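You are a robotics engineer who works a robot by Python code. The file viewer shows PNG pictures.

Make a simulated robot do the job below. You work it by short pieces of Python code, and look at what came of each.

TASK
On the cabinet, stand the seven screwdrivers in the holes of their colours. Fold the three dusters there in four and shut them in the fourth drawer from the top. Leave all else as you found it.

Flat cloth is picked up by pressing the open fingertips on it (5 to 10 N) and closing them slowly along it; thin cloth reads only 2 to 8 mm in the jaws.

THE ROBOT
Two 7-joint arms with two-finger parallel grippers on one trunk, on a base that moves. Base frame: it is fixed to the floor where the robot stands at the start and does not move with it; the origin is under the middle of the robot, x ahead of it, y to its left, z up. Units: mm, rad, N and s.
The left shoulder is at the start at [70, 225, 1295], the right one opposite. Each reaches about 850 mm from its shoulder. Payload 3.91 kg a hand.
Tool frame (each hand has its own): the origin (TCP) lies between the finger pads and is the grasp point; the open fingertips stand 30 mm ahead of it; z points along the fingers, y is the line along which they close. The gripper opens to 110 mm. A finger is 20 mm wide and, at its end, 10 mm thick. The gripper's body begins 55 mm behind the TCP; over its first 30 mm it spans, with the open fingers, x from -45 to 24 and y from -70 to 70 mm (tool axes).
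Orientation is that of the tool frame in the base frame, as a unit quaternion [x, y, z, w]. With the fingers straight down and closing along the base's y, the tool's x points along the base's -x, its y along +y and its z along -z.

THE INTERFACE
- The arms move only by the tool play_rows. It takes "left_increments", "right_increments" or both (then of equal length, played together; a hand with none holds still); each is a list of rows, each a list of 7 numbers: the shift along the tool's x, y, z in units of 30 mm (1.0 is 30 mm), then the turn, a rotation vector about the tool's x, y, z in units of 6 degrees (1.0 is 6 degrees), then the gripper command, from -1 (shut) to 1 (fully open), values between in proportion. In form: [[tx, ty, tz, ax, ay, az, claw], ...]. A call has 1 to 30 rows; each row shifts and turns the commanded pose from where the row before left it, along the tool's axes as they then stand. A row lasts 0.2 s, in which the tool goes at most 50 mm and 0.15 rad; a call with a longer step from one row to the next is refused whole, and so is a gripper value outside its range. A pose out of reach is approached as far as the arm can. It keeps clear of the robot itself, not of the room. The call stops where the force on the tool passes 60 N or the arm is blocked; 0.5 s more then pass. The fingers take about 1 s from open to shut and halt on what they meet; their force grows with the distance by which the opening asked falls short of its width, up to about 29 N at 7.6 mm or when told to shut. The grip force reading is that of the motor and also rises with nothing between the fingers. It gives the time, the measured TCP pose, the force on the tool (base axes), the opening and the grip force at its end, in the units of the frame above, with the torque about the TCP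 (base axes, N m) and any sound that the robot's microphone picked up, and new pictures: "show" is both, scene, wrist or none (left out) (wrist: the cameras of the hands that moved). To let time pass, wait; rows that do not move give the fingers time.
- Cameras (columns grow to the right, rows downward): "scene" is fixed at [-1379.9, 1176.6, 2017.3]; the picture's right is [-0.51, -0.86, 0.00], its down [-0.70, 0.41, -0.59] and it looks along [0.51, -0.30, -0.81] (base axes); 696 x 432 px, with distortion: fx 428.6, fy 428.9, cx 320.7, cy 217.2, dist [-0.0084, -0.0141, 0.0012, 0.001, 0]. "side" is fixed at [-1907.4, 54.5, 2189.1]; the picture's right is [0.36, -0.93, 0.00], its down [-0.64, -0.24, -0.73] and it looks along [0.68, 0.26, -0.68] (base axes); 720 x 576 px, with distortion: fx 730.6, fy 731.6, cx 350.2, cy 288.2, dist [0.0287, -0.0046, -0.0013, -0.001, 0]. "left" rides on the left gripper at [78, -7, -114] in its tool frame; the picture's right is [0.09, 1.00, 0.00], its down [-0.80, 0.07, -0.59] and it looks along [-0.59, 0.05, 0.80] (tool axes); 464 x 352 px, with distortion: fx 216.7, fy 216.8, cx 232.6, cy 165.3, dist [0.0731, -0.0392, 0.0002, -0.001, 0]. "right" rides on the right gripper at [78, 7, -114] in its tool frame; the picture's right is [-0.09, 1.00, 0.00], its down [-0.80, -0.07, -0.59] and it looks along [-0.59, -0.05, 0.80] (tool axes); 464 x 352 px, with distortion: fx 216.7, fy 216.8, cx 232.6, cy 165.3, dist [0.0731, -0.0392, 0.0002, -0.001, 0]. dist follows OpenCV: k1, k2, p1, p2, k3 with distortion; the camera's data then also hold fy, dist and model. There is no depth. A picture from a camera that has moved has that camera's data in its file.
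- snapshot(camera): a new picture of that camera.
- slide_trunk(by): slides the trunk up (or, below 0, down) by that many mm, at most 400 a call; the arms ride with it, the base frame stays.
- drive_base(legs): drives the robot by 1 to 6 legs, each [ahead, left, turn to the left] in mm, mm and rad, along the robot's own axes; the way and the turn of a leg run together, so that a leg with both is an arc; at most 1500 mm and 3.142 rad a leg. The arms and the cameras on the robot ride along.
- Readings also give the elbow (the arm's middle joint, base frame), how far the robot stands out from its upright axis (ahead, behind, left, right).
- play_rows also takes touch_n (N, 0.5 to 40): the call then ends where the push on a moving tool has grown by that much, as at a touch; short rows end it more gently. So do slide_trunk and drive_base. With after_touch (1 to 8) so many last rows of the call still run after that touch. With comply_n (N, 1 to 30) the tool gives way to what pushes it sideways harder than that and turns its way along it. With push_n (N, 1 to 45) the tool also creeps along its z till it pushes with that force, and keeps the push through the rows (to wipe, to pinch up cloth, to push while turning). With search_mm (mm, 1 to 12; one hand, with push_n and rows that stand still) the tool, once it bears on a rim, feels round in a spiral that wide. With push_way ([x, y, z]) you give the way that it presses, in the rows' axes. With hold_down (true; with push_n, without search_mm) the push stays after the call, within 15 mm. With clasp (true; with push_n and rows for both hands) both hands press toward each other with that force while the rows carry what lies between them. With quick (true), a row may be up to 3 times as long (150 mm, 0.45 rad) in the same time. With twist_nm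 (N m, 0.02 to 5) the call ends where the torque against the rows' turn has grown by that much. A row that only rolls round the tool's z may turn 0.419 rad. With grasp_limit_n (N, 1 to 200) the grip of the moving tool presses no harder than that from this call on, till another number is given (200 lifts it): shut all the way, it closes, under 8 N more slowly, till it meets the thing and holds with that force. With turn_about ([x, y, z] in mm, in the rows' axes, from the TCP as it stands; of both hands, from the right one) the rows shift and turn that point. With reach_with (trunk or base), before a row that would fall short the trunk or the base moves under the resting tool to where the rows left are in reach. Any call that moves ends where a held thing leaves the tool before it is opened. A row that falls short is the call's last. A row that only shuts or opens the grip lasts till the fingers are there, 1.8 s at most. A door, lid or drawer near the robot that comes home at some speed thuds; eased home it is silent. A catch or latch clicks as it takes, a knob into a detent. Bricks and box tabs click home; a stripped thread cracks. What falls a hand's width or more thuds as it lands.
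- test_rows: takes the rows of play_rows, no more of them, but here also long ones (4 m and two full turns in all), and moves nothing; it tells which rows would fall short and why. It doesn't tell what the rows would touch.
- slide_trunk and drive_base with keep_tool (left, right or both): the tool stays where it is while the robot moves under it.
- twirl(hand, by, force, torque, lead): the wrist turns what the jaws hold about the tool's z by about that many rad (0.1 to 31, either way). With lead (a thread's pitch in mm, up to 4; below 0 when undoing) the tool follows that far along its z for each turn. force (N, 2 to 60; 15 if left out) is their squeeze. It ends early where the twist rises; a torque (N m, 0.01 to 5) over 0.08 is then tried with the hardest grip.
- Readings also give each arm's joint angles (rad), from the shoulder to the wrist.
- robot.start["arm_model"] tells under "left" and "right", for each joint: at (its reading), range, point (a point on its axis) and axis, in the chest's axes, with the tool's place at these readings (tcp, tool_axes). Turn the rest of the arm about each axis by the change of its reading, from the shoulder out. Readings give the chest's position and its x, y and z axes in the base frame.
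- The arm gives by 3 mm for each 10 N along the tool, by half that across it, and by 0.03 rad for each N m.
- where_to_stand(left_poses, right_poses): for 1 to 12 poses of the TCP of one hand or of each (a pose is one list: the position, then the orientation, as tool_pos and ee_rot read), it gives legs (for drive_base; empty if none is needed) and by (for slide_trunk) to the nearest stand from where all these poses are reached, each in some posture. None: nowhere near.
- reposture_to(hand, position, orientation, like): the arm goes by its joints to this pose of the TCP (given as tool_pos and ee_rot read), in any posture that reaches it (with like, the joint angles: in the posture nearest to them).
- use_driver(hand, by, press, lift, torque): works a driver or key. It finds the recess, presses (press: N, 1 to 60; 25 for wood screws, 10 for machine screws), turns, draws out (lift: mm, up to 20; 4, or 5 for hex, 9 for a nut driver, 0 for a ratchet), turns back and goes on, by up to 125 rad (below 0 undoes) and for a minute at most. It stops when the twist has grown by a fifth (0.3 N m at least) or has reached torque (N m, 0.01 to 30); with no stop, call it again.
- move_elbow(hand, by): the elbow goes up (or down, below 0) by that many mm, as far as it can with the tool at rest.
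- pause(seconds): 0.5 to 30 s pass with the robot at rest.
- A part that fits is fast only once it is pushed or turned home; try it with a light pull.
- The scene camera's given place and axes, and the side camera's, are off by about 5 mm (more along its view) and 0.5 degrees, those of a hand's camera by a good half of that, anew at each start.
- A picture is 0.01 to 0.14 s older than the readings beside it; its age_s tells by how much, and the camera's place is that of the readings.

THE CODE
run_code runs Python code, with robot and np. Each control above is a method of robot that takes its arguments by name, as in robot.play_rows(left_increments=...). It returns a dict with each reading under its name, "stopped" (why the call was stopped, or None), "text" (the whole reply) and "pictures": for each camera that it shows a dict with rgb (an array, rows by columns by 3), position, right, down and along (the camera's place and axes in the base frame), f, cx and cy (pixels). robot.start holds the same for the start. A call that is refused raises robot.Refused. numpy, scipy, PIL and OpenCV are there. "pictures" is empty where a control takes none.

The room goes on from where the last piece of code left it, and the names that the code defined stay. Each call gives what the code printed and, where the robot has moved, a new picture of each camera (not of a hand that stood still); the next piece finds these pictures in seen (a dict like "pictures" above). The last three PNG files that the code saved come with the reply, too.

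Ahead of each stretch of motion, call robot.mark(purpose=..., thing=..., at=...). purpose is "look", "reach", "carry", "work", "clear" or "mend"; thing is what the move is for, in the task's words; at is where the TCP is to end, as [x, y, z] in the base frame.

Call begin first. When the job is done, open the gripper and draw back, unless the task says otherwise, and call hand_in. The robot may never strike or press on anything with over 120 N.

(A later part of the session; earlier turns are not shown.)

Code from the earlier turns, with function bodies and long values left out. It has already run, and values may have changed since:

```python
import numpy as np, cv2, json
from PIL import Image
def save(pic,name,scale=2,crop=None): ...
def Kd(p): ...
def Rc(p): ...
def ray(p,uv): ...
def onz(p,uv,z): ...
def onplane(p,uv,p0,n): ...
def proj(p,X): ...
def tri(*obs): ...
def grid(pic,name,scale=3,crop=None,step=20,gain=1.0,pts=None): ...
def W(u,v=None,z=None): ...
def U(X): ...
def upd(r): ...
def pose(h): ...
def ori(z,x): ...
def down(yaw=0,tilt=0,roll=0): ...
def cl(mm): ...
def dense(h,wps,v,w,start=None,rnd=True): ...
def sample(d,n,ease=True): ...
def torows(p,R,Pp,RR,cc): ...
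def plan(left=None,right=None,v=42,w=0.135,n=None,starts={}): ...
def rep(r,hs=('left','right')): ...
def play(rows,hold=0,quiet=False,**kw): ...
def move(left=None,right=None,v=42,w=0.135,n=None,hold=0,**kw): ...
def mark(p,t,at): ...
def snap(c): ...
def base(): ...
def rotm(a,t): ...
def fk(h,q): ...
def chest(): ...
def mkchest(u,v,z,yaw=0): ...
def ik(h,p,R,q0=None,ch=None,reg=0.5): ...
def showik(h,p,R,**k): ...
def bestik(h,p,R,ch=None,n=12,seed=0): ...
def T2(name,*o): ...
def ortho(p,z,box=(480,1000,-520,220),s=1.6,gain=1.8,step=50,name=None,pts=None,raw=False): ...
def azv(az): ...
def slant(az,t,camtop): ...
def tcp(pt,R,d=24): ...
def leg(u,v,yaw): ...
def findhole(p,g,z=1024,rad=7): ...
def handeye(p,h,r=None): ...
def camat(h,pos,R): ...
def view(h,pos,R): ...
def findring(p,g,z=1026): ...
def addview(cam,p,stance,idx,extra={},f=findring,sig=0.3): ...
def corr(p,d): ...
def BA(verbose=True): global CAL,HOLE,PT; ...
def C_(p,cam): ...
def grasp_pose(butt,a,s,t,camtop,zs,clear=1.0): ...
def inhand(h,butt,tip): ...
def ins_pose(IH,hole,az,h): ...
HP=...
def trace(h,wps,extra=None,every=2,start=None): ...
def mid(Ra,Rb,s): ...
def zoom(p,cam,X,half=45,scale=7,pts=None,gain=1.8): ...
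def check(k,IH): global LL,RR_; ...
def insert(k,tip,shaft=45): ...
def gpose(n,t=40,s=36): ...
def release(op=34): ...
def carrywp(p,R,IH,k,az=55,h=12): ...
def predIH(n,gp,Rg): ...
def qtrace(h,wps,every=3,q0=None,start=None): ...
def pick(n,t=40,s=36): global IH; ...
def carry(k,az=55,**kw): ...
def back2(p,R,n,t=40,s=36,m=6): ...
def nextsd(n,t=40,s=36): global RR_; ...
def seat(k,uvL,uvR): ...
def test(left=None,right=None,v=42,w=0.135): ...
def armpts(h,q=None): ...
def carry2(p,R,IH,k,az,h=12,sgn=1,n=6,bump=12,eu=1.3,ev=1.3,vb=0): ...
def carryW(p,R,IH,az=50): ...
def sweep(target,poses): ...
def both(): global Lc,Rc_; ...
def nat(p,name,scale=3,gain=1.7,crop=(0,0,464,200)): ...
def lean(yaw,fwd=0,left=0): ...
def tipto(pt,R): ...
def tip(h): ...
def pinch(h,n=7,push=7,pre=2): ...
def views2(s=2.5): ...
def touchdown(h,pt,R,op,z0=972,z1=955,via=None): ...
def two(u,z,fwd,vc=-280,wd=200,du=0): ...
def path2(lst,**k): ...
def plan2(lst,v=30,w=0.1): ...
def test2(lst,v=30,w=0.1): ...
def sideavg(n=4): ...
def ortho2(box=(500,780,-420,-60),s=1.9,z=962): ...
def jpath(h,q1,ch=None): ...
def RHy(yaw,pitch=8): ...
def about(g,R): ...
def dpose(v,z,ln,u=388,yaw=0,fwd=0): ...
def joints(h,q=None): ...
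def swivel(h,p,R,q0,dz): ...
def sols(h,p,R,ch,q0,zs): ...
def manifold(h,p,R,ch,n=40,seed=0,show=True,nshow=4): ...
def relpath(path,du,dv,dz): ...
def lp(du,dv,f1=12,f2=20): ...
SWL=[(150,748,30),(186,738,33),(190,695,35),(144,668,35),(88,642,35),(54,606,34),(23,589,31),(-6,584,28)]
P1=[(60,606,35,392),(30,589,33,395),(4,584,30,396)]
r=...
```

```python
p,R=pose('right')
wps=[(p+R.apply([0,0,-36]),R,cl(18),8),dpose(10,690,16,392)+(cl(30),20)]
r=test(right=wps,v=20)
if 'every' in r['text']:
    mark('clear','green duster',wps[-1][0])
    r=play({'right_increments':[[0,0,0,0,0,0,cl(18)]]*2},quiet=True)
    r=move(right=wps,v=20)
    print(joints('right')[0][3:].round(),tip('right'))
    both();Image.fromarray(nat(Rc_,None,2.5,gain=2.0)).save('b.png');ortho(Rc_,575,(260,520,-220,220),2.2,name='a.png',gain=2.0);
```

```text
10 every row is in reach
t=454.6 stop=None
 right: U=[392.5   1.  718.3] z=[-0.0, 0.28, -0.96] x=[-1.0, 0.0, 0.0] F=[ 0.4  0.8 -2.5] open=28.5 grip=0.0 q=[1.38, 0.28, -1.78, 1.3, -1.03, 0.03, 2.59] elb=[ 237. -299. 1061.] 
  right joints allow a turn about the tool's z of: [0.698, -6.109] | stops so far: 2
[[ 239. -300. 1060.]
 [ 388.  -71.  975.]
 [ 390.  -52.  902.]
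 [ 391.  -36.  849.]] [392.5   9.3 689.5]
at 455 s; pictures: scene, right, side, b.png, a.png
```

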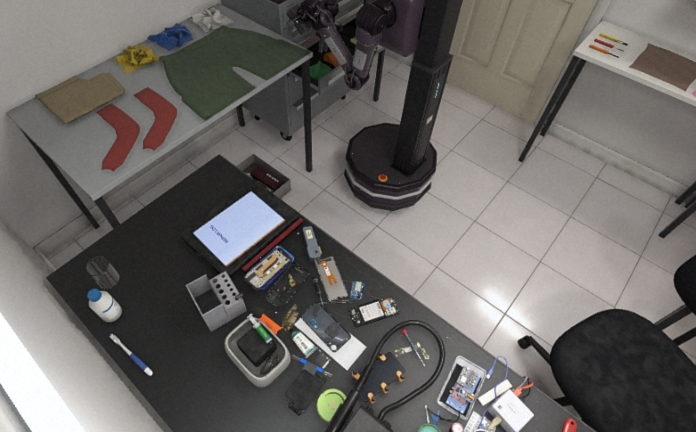

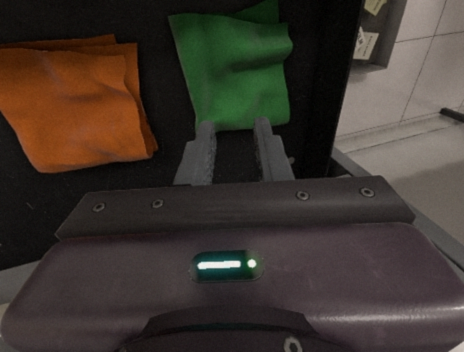

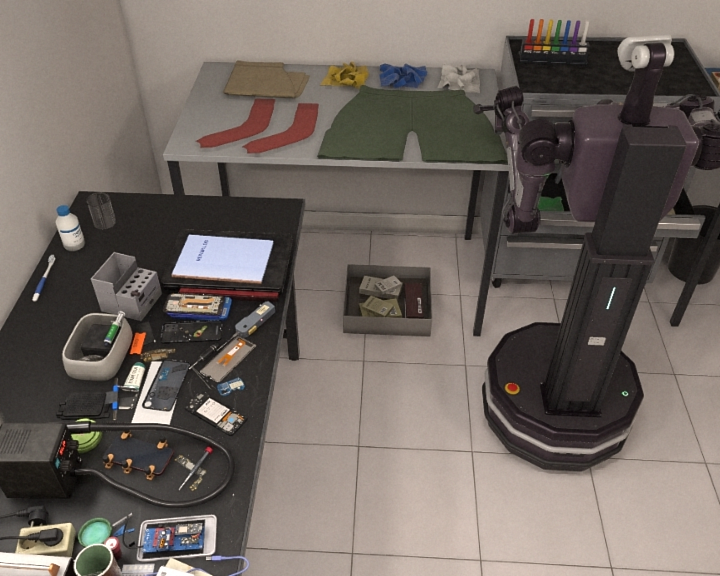

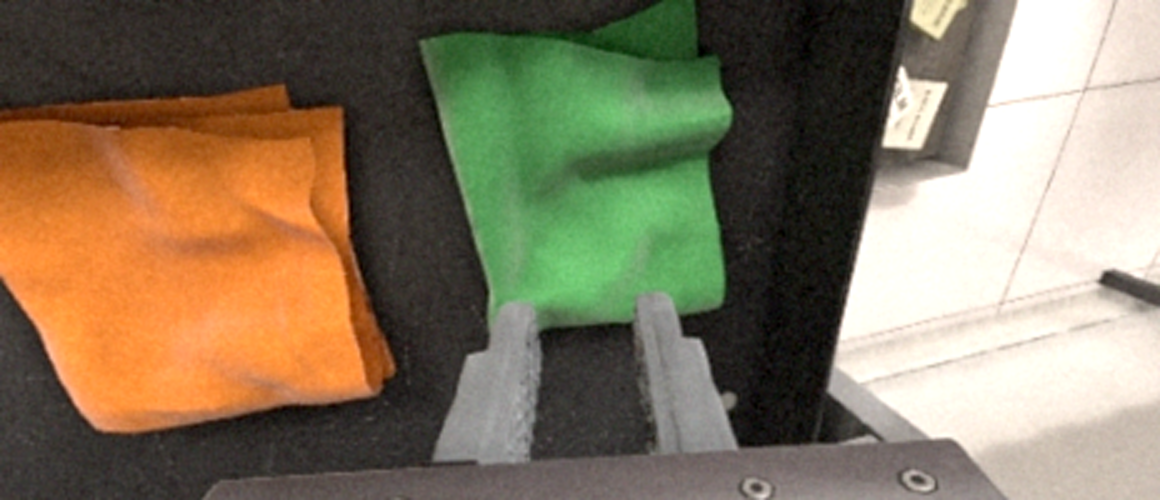

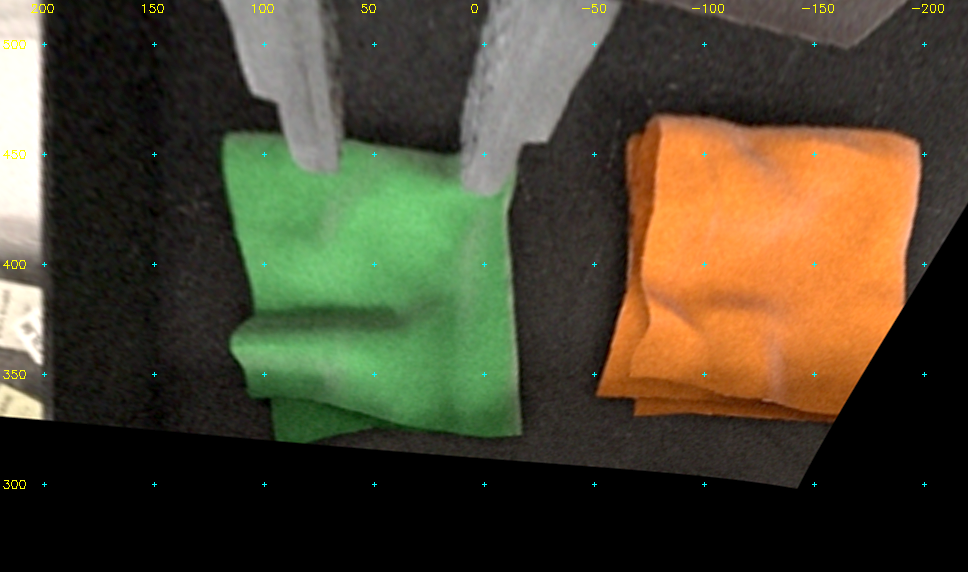

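```python
Rp=lean(0,55)
ap=[(tipto((340,-50,725),lean(0,12,8)),lean(0,12,8),cl(20)),(tipto((235,-130,715),lean(0,40)),lean(0,40),cl(10)),(tipto((200,-150,672),Rp),Rp,-1),(tipto((208,-155,627),Rp),Rp,-1)]
r=test(right=ap+[(tipto((478,-155,627),Rp),Rp,-1)],v=35)
trace('right',ap,every=1)
X=U(Rp.apply(HP)+tipto((474,-155,627),Rp));print(X[np.argsort(-X[:,0])[:8]].round())
```

```text
19 right hand would fall short: row 10, 11, 14, 16 (row 10: joint 3, 7 at its end (1 is at the shoulder); short by 33.0 mm and 0.035 rad; another posture of the arm reaches the last pose; with reach_with the robot looks for a place from which the rows are in reach)
0 tcp [379. -12. 727.] low [370. -24. 692.] umax 421 vmax 43
1 tcp [351. -38. 744.] low [346. -52. 709.] umax 389 vmax 21
2 tcp [322. -62. 752.] low [321. -78. 719.] umax 354 vmax 1
3 tcp [291. -82. 748.] low [294. -99. 715.] umax 314 vmax -17
4 tcp [ 260. -102.  744.] low [ 267. -120.  712.] umax 284 vmax -34
5 tcp [ 229. -121.  740.] low [ 239. -141.  710.] umax 255 vmax -52
6 tcp [ 204. -136.  724.] low [ 218. -156.  695.] umax 232 vmax -66
7 tcp [ 183. -146.  699.] low [ 201. -166.  673.] umax 213 vmax -76
8 tcp [ 180. -153.  665.] low [ 199. -173.  639.] umax 210 vmax -83
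9 tcp [ 183. -155.  644.] low [ 202. -175.  619.] umax 214 vmax -85
[[ 480. -175.  635.]
 [ 480. -135.  635.]
 [ 468. -135.  619.]
 [ 468. -175.  619.]
 [ 430. -225.  713.]
 [ 430.  -85.  713.]
 [ 406.  -85.  730.]
 [ 406. -225.  730.]]
at 455 s; pictures: scene, side
```

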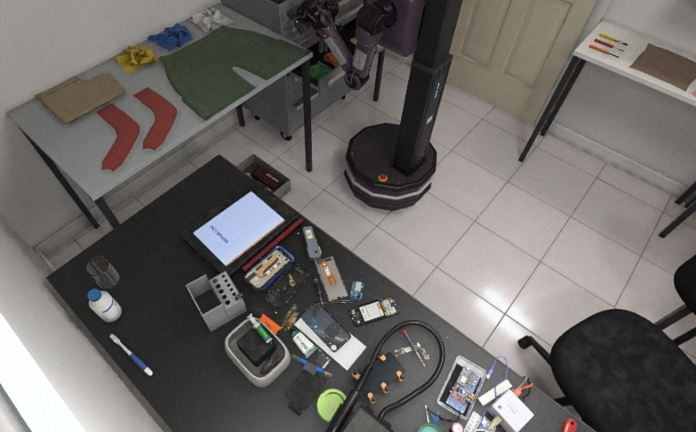

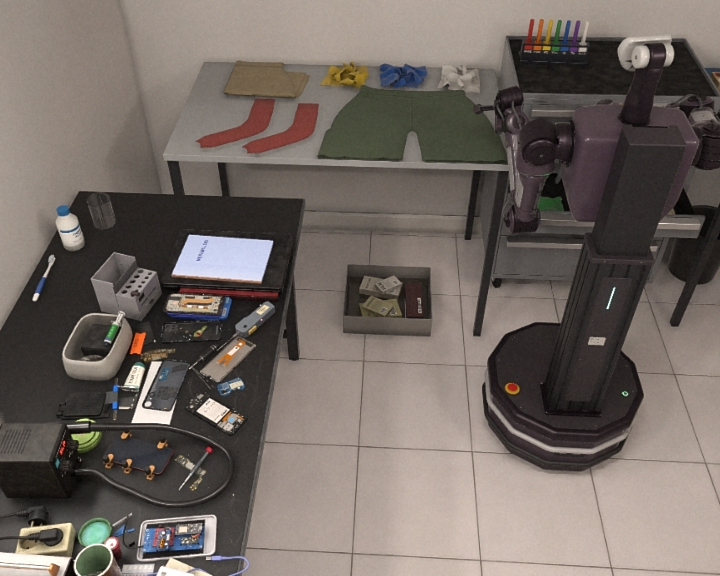

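```python
def appr(v,f,yaw,ln=0):
    Rp=lean(yaw,f,ln);R1=lean(yaw*.3,f*.2,8+ln*.3);R2=lean(yaw*.8,f*.75,ln*.8)
    return [(tipto((340,10+(v-10)*.35,725),R1),R1,cl(20)),(tipto((235,10+(v-10)*.85,715),R2),R2,cl(10)),(tipto((203,v,672),Rp),Rp,-1),(tipto((208,v,627),Rp),Rp,-1)],Rp
for v,f,yaw,ln in [(-60,45,0,0),(-60,45,0,15),(-100,45,20,0),(-100,42,0,15),(-155,42,25,0),(-155,42,0,20),(-20,42,0,0)]:
    ap,Rp=appr(v,f,yaw,ln);print(v,f,yaw,ln,end=': ');r=test(right=ap+[(tipto((478,v,627),Rp),Rp,-1)],v=35)
```

```text
-60 45 0 0: 18 right hand would fall short: row 5, 6 (row 5: joint 5, 7 at its end (1 is at the shoulder); short by 12.0 mm and 0.052 rad; another posture of the arm reaches the last pose; with reach_with the robot looks for a place from which the rows are in reach)
-60 45 0 15: 18 every row is in reach
-100 45 20 0: 18 right hand would fall short: row 6, 7 (row 6: joint 5, 7 at its end (1 is at the shoulder); short by 8.0 mm and 0.035 rad; another posture of the arm reaches the last pose; with reach_with the robot looks for a place from which the rows are in reach)
-100 42 0 15: 18 every row is in reach
-155 42 25 0: 19 right hand would fall short: row 11, 12, 13 (row 11: joint 3, 7 at its end (1 is at the shoulder); short by 10.0 mm and 0.017 rad; another posture of the arm reaches the last pose; with reach_with the robot looks for a place from which the rows are in reach)
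-155 42 0 20: 19 every row is in reach
-20 42 0 0: 17 right hand would fall short: row 5, 6 (row 5: joint 5, 7 at its end (1 is at the shoulder); short by 33.0 mm and 0.122 rad; another posture of the arm reaches the last pose; with reach_with the robot looks for a place from which the rows are in reach)
at 455 s; pictures: scene, side
```

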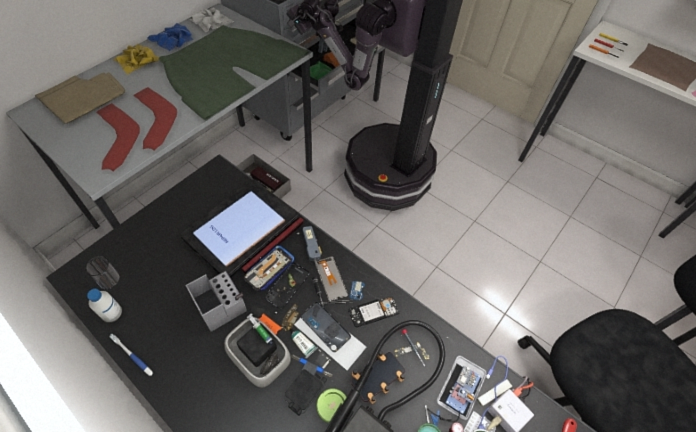

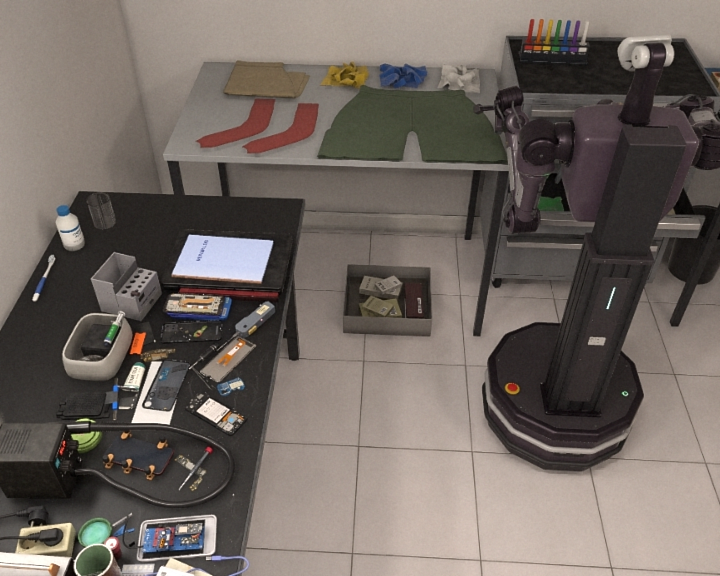

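```python
ap,Rp=appr(-100,47,0,15)
r=test(right=ap+[(tipto((478,-100,627),Rp),Rp,-1)],v=35)
trace('right',ap,every=1)
X=U(Rp.apply(HP)+tipto((474,-100,627),Rp));print(X[np.argsort(-X[:,0])[:8]].round())
if 'every' in r['text']:
    mark('reach','fourth drawer',ap[-1][0])
    r=move(right=ap,v=32)
    print(joints('right')[0][3:].round(),tip('right'))
    both();Image.fromarray(nat(Rc_,None,2.5,gain=1.5)).save('b.png')
```

```text
18 every row is in reach
0 tcp [377.  -9. 728.] low [369. -20. 693.] umax 420 vmax 45
1 tcp [346. -28. 747.] low [341. -41. 712.] umax 386 vmax 28
2 tcp [313. -45. 751.] low [312. -58. 716.] umax 348 vmax 11
3 tcp [279. -61. 747.] low [282. -74. 712.] umax 307 vmax -4
4 tcp [245. -77. 742.] low [253. -90. 708.] umax 270 vmax -20
5 tcp [213. -92. 733.] low [ 225. -105.  700.] umax 241 vmax -36
6 tcp [ 191. -103.  703.] low [ 207. -115.  672.] umax 222 vmax -49
7 tcp [ 185. -108.  667.] low [ 203. -119.  637.] umax 216 vmax -54
8 tcp [ 187. -108.  647.] low [ 205. -119.  616.] umax 219 vmax -54
[[ 485. -119.  631.]
 [ 477.  -81.  638.]
 [ 471. -119.  616.]
 [ 463.  -81.  623.]
 [ 458. -190.  704.]
 [ 437. -197.  723.]
 [ 431.  -54.  728.]
 [ 411. -190.  653.]]
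t=457.9 stop=None
 right: U=[ 187.3 -108.9  646. ] z=[0.71, 0.26, -0.66] x=[-0.68, -0.0, -0.73] F=[-0.8  0.5  0.4] open=0.0 grip=22.8 q=[0.82, 0.71, -2.4, 2.0, 1.16, -0.84, 1.08] elb=[ 112. -422.  948.] 
  right joints allow a turn about the tool's z of: [2.094, -4.189] | stops so far: 2
[[ 112. -423.  948.]
 [   8. -220.  776.]
 [  52. -159.  771.]
 [  91. -145.  735.]] [ 208.5 -101.   626.3]
at 458 s; pictures: scene, right, side, b.png
```

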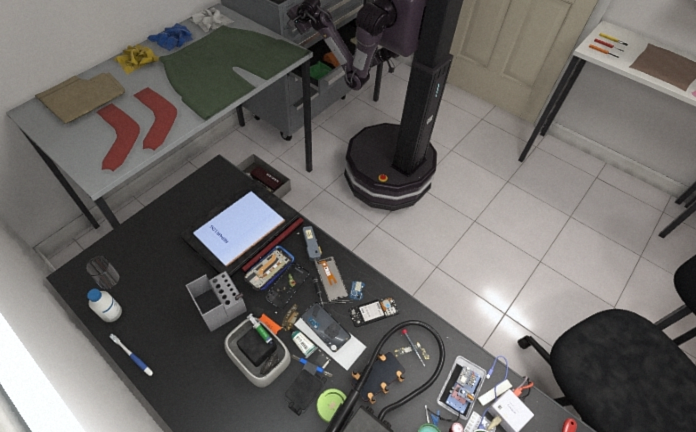

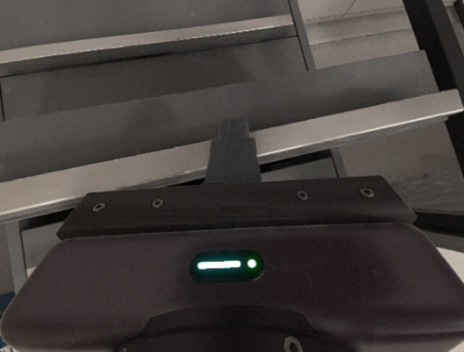

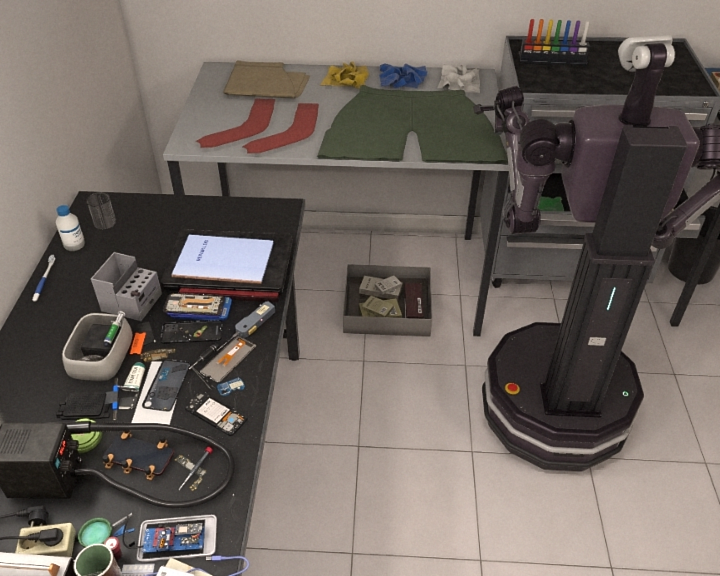

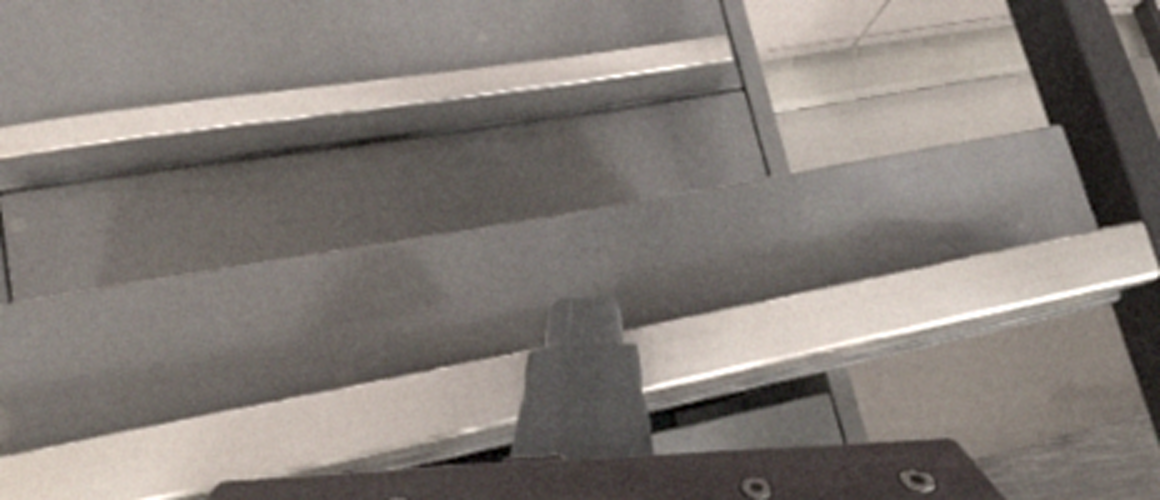

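```python
mark('work','fourth drawer',tipto((471,-100,628),Rp))
wps=[(tipto((240,-100,628),Rp),Rp,-1,11),(tipto((400,-100,628),Rp),Rp,-1,22),(tipto((450,-100,628),Rp),Rp,-1,13)]
r=move(right=wps)
print(joints('right')[0][3:].round(),tip('right'))
both();Image.fromarray(nat(Rc_,None,2.5,gain=1.5)).save('b.png')
```

```text
t=461.3 stop=None
 right: U=[ 427.3 -107.3  647.4] z=[0.7, 0.27, -0.66] x=[-0.69, -0.0, -0.73] F=[-3.2  2.3 -3.3] open=0.0 grip=22.6 q=[0.91, 0.71, -1.75, 1.59, 0.07, -0.6, 1.66] elb=[ 137. -417.  971.] 
  right joints allow a turn about the tool's z of: [2.967, -5.236] | stops so far: 2
[[ 139. -418.  971.]
 [ 260. -215.  810.]
 [ 293. -157.  775.]
 [ 331. -143.  738.]] [448.3 -99.4 627.5]
at 461 s; pictures: scene, right, side, b.png
```

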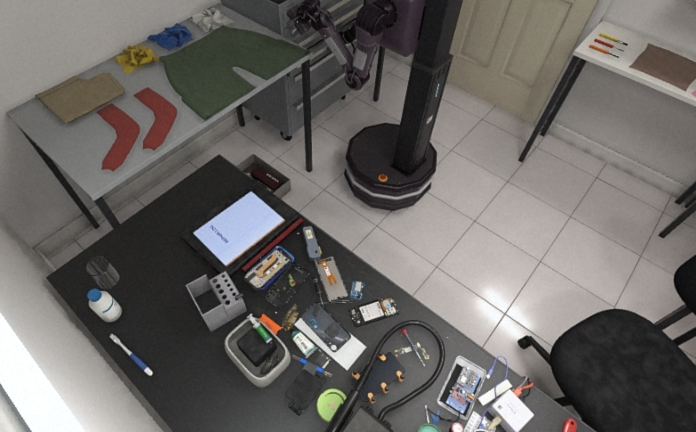

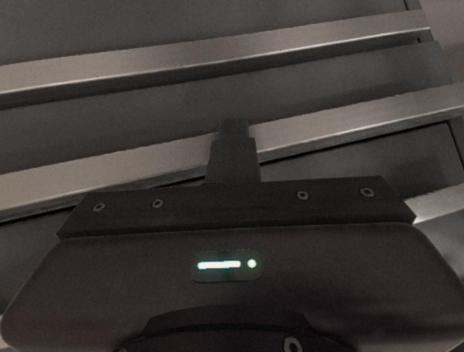

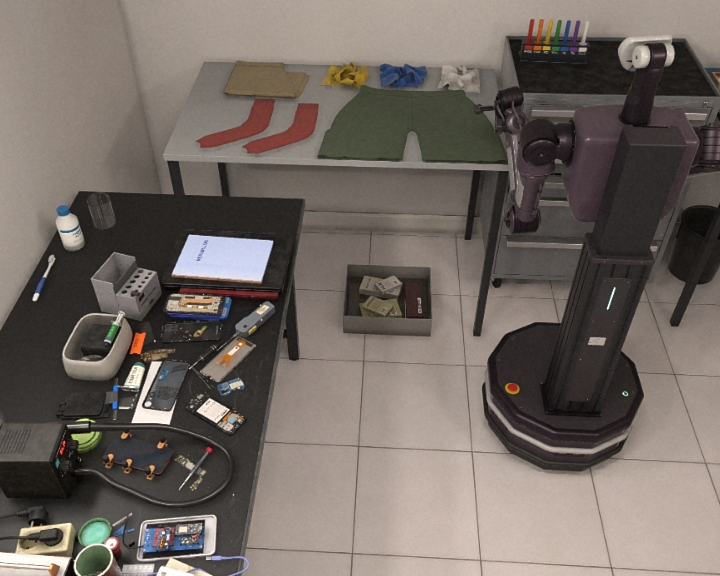

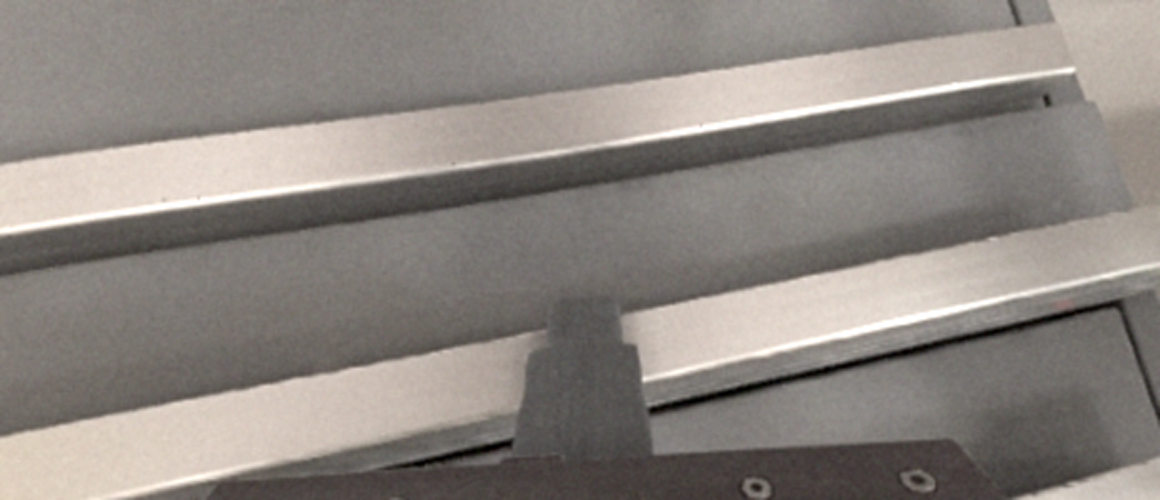

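```python
r=move(right=[(tipto((479,-100,628),Rp),Rp,-1)],v=3.5,touch_n=16)
print(r['text'][-600:]);print(tip('right'))
both();Image.fromarray(nat(Rc_,None,2.5,gain=1.5)).save('b.png')
```

```text
t=463.9 stop=stopped in row 10 (right hand): the force on the tool changed by as much as was asked; the commanded pose now lies on the row's line, as far along as the tool got
 right: U=[ 448.1 -107.8  648.6] z=[0.71, 0.26, -0.66] x=[-0.68, -0.01, -0.73] F=[-4.6  0.3 -0.2] open=0.0 grip=22.2 q=[0.94, 0.68, -1.74, 1.53, 0.03, -0.58, 1.68] elb=[ 146. -409.  972.] 
  right joints allow a turn about the tool's z of: [2.967, -5.411] | heard: click | stops so far: 2 | stopped in row 10 (right hand): the force on the tool changed by as much as was asked; the commanded pose now lies on the row's line, as far along as the tool got
939, 0.682, -1.744, 1.527, 0.031, -0.579, 1.681]
right_elbow: [259.0, -349.0, 972.0]
right joints allow a turn about the tool's z of: [2.967, -5.411]
trunk travel left (down, up): [-614.0, 326.0]
robot x, y, heading: [-115.9, -48.0, 0.3]
stands out: [600.0, 260.0, 380.0, 470.0]
chest position: [-109.8, -46.7, 1119.0]
chest axes: [[0.9548, 0.2971, -0.0029], [-0.2971, 0.9548, 0.0002], [0.0028, 0.0007, 1.0]]
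heard: click
stops so far: 2
stopped in row 10 (right hand): the force on the tool changed by as much as was asked; the commanded pose now lies on the row's line, as far along as the tool got
[ 469.2 -100.1  628.8]
at 464 s; pictures: scene, right, side, b.png
```

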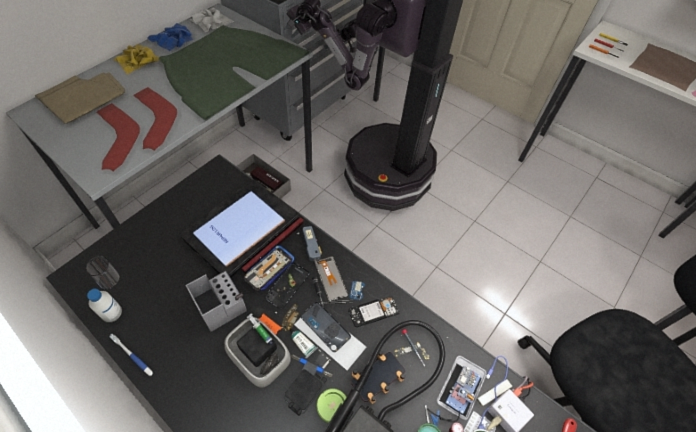

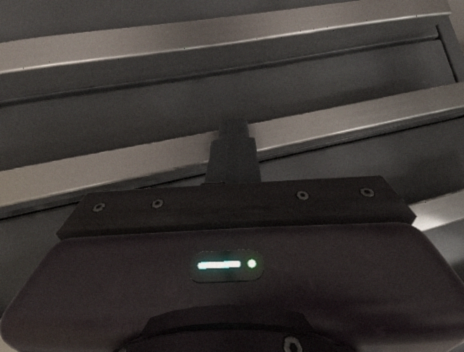

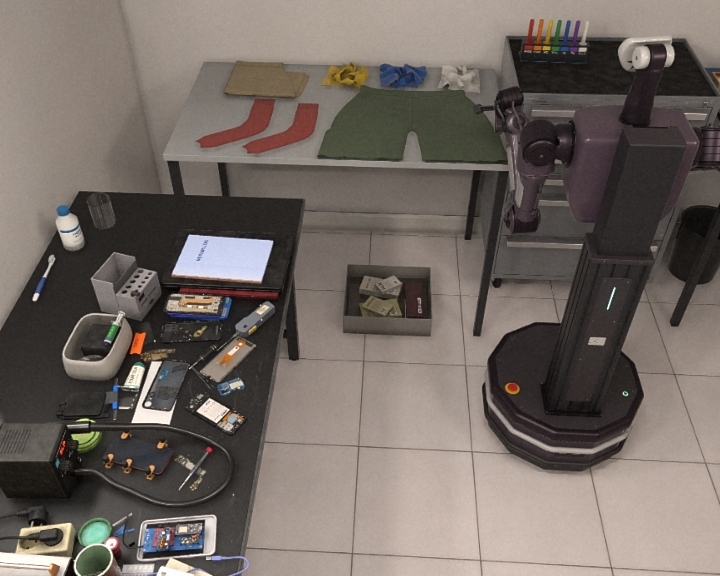

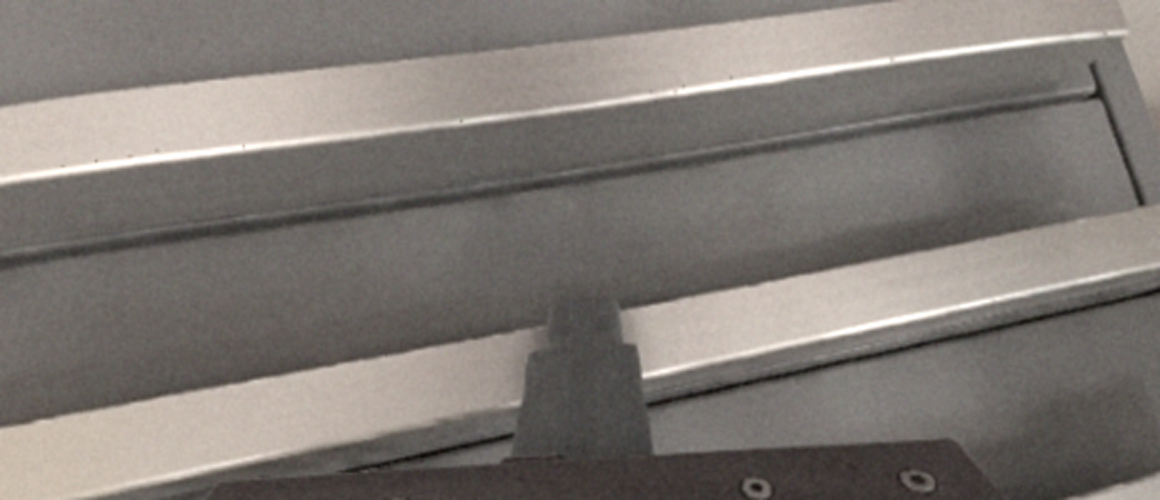

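```python
wps=[(tipto((430,-102,635),Rp),Rp,-1,20),(tipto((310,-130,690),lean(0,55,12)),lean(0,55,12),1,30)]
pl,Rl=pose('left')
r=test(right=wps)
if 'every' in r['text']:
    mark('clear','fourth drawer',wps[-1][0])
    r=move(right=wps,left=[(pl,Rl,1)],hold=3)
both();Image.fromarray(np.vstack([nat(Lc,None,2.5,gain=1.4),nat(Rc_,None,2.5,gain=1.5)])).save('b.png')
p=sideavg(6);grid(p,'c.png',9,(505,5,605,75),step=200,gain=1.5)
```

```text
8 every row is in reach
t=466.9 stop=None
 left: U=[346.1 267.  947.6] z=[0.62, -0.0, -0.79] x=[-0.0, 1.0, -0.01] F=[ 0.1  1.7 -1.4] open=109.8 grip=0.1 q=[0.12, -0.04, 0.15, 2.39, 0.18, -1.85, -1.89] elb=[  3. 203. 824.]
 right: U=[ 285.6 -134.6  704.9] z=[0.81, 0.2, -0.56] x=[-0.57, 0.01, -0.82] F=[ 2.2 -0.7 -1.6] open=109.4 grip=0.0 q=[0.83, 0.9, -2.09, 2.06, 0.94, -0.81, 1.04] elb=[  90. -461.  978.] 
  left joints allow a turn about the tool's z of: [1.047, -1.222] | right joints allow a turn about the tool's z of: [2.094, -4.189] | stops so far: 2
at 467 s; pictures: scene, right, left, side, b.png, c.png
```

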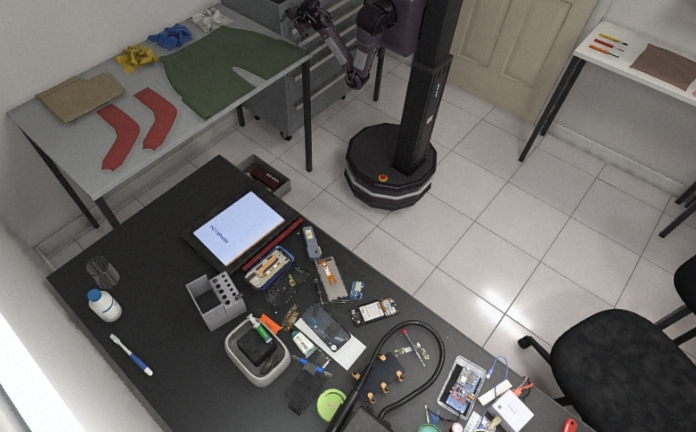

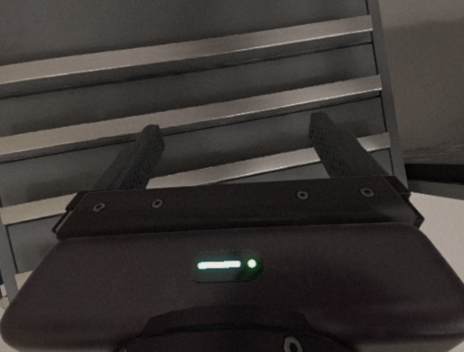

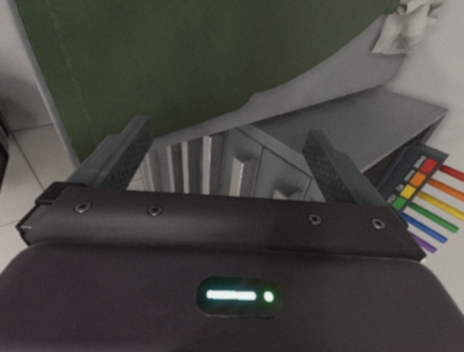

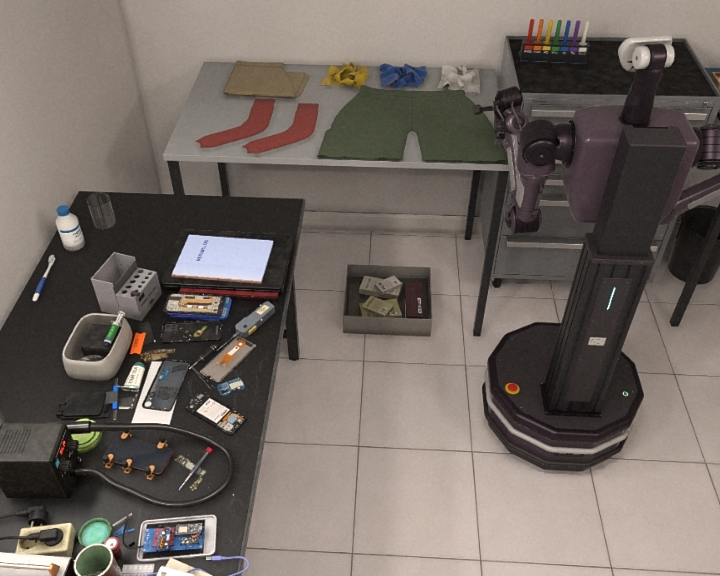

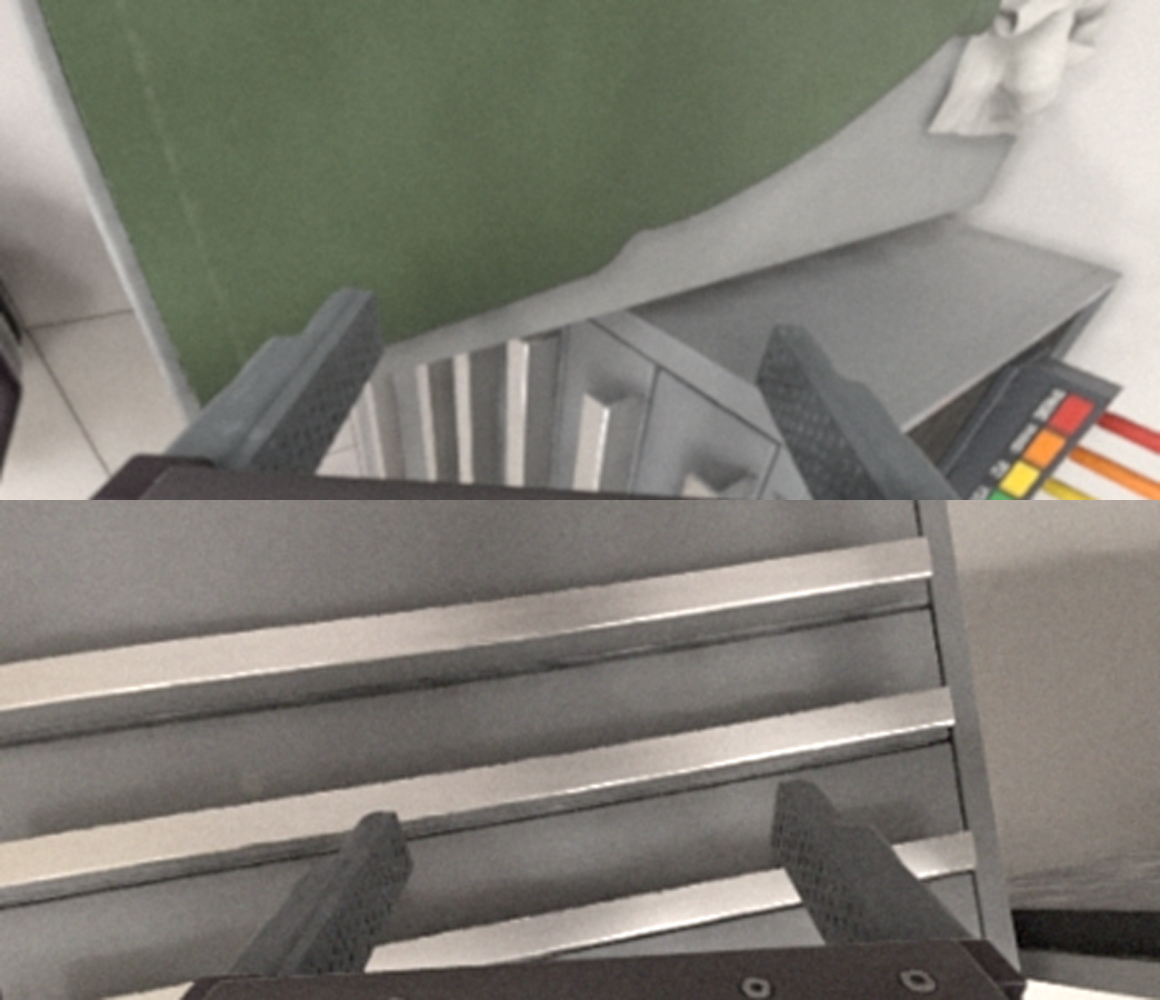

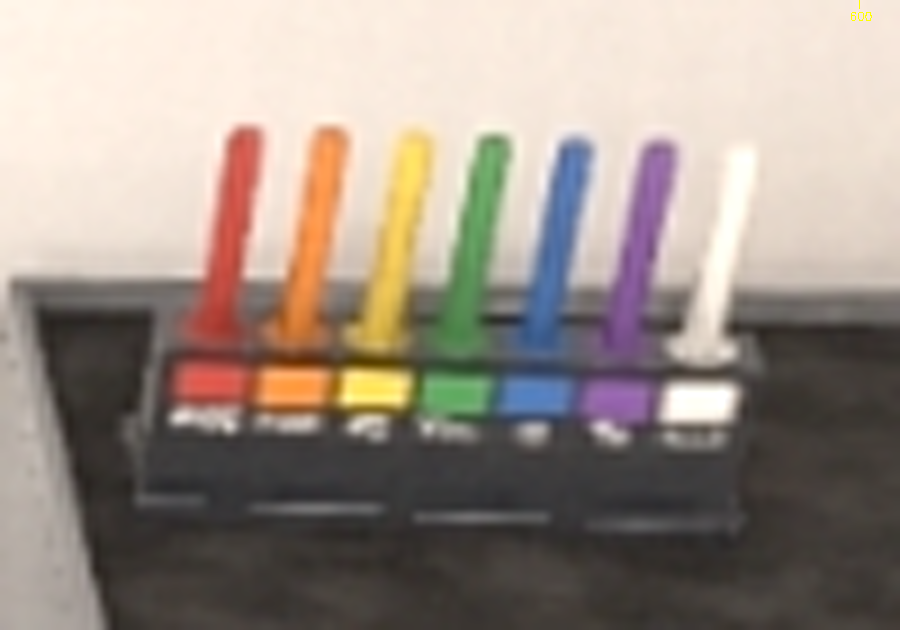

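```python
a=np.asarray(robot.start['pictures']['side']['rgb']);b=np.asarray(sideavg(4)['rgb'])
Image.fromarray(np.hstack([a,b])).save('a.png')
a=np.asarray(robot.start['pictures']['scene']['rgb']);b=np.asarray(snap('scene')['rgb'])
Image.fromarray(np.hstack([a,b])).save('b.png')
```

```text
at 467 s; pictures: a.png, b.png
```

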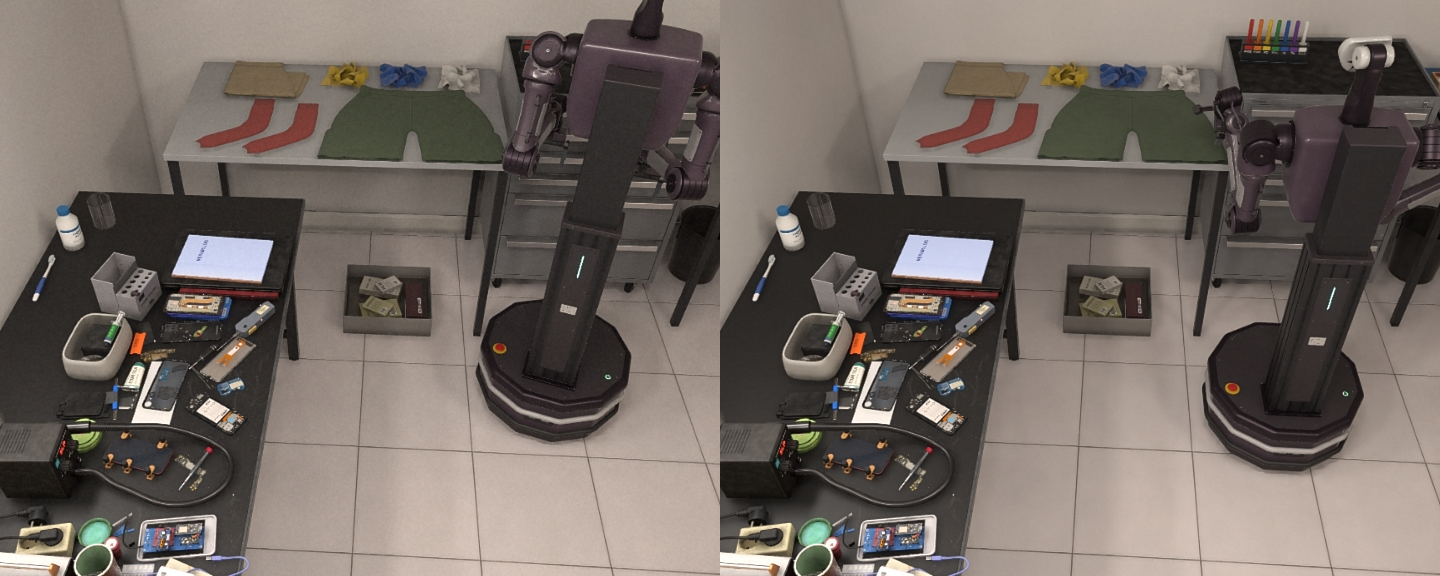

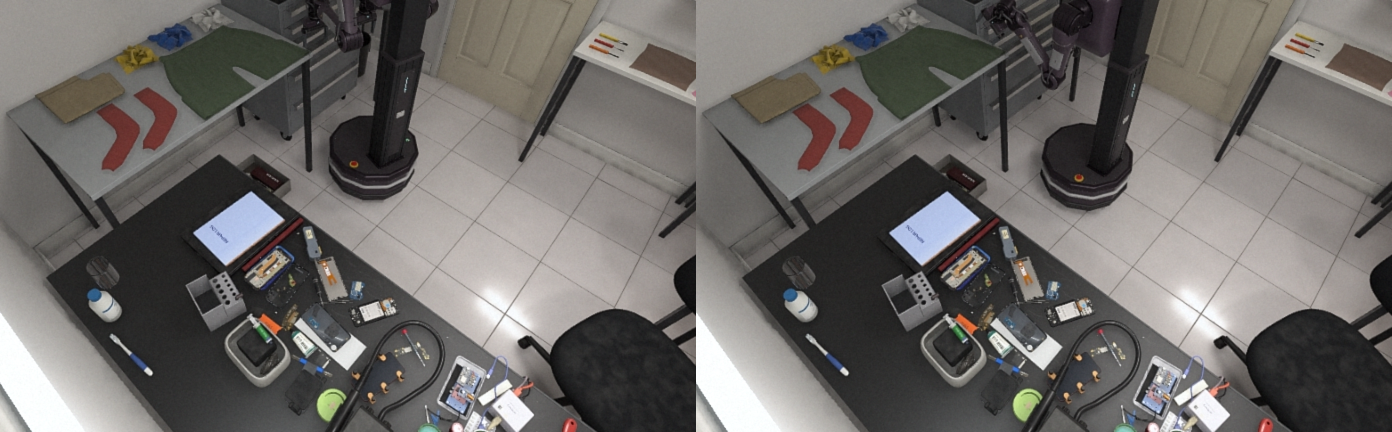

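Request:
hand_in()

```text
Handed in.
```

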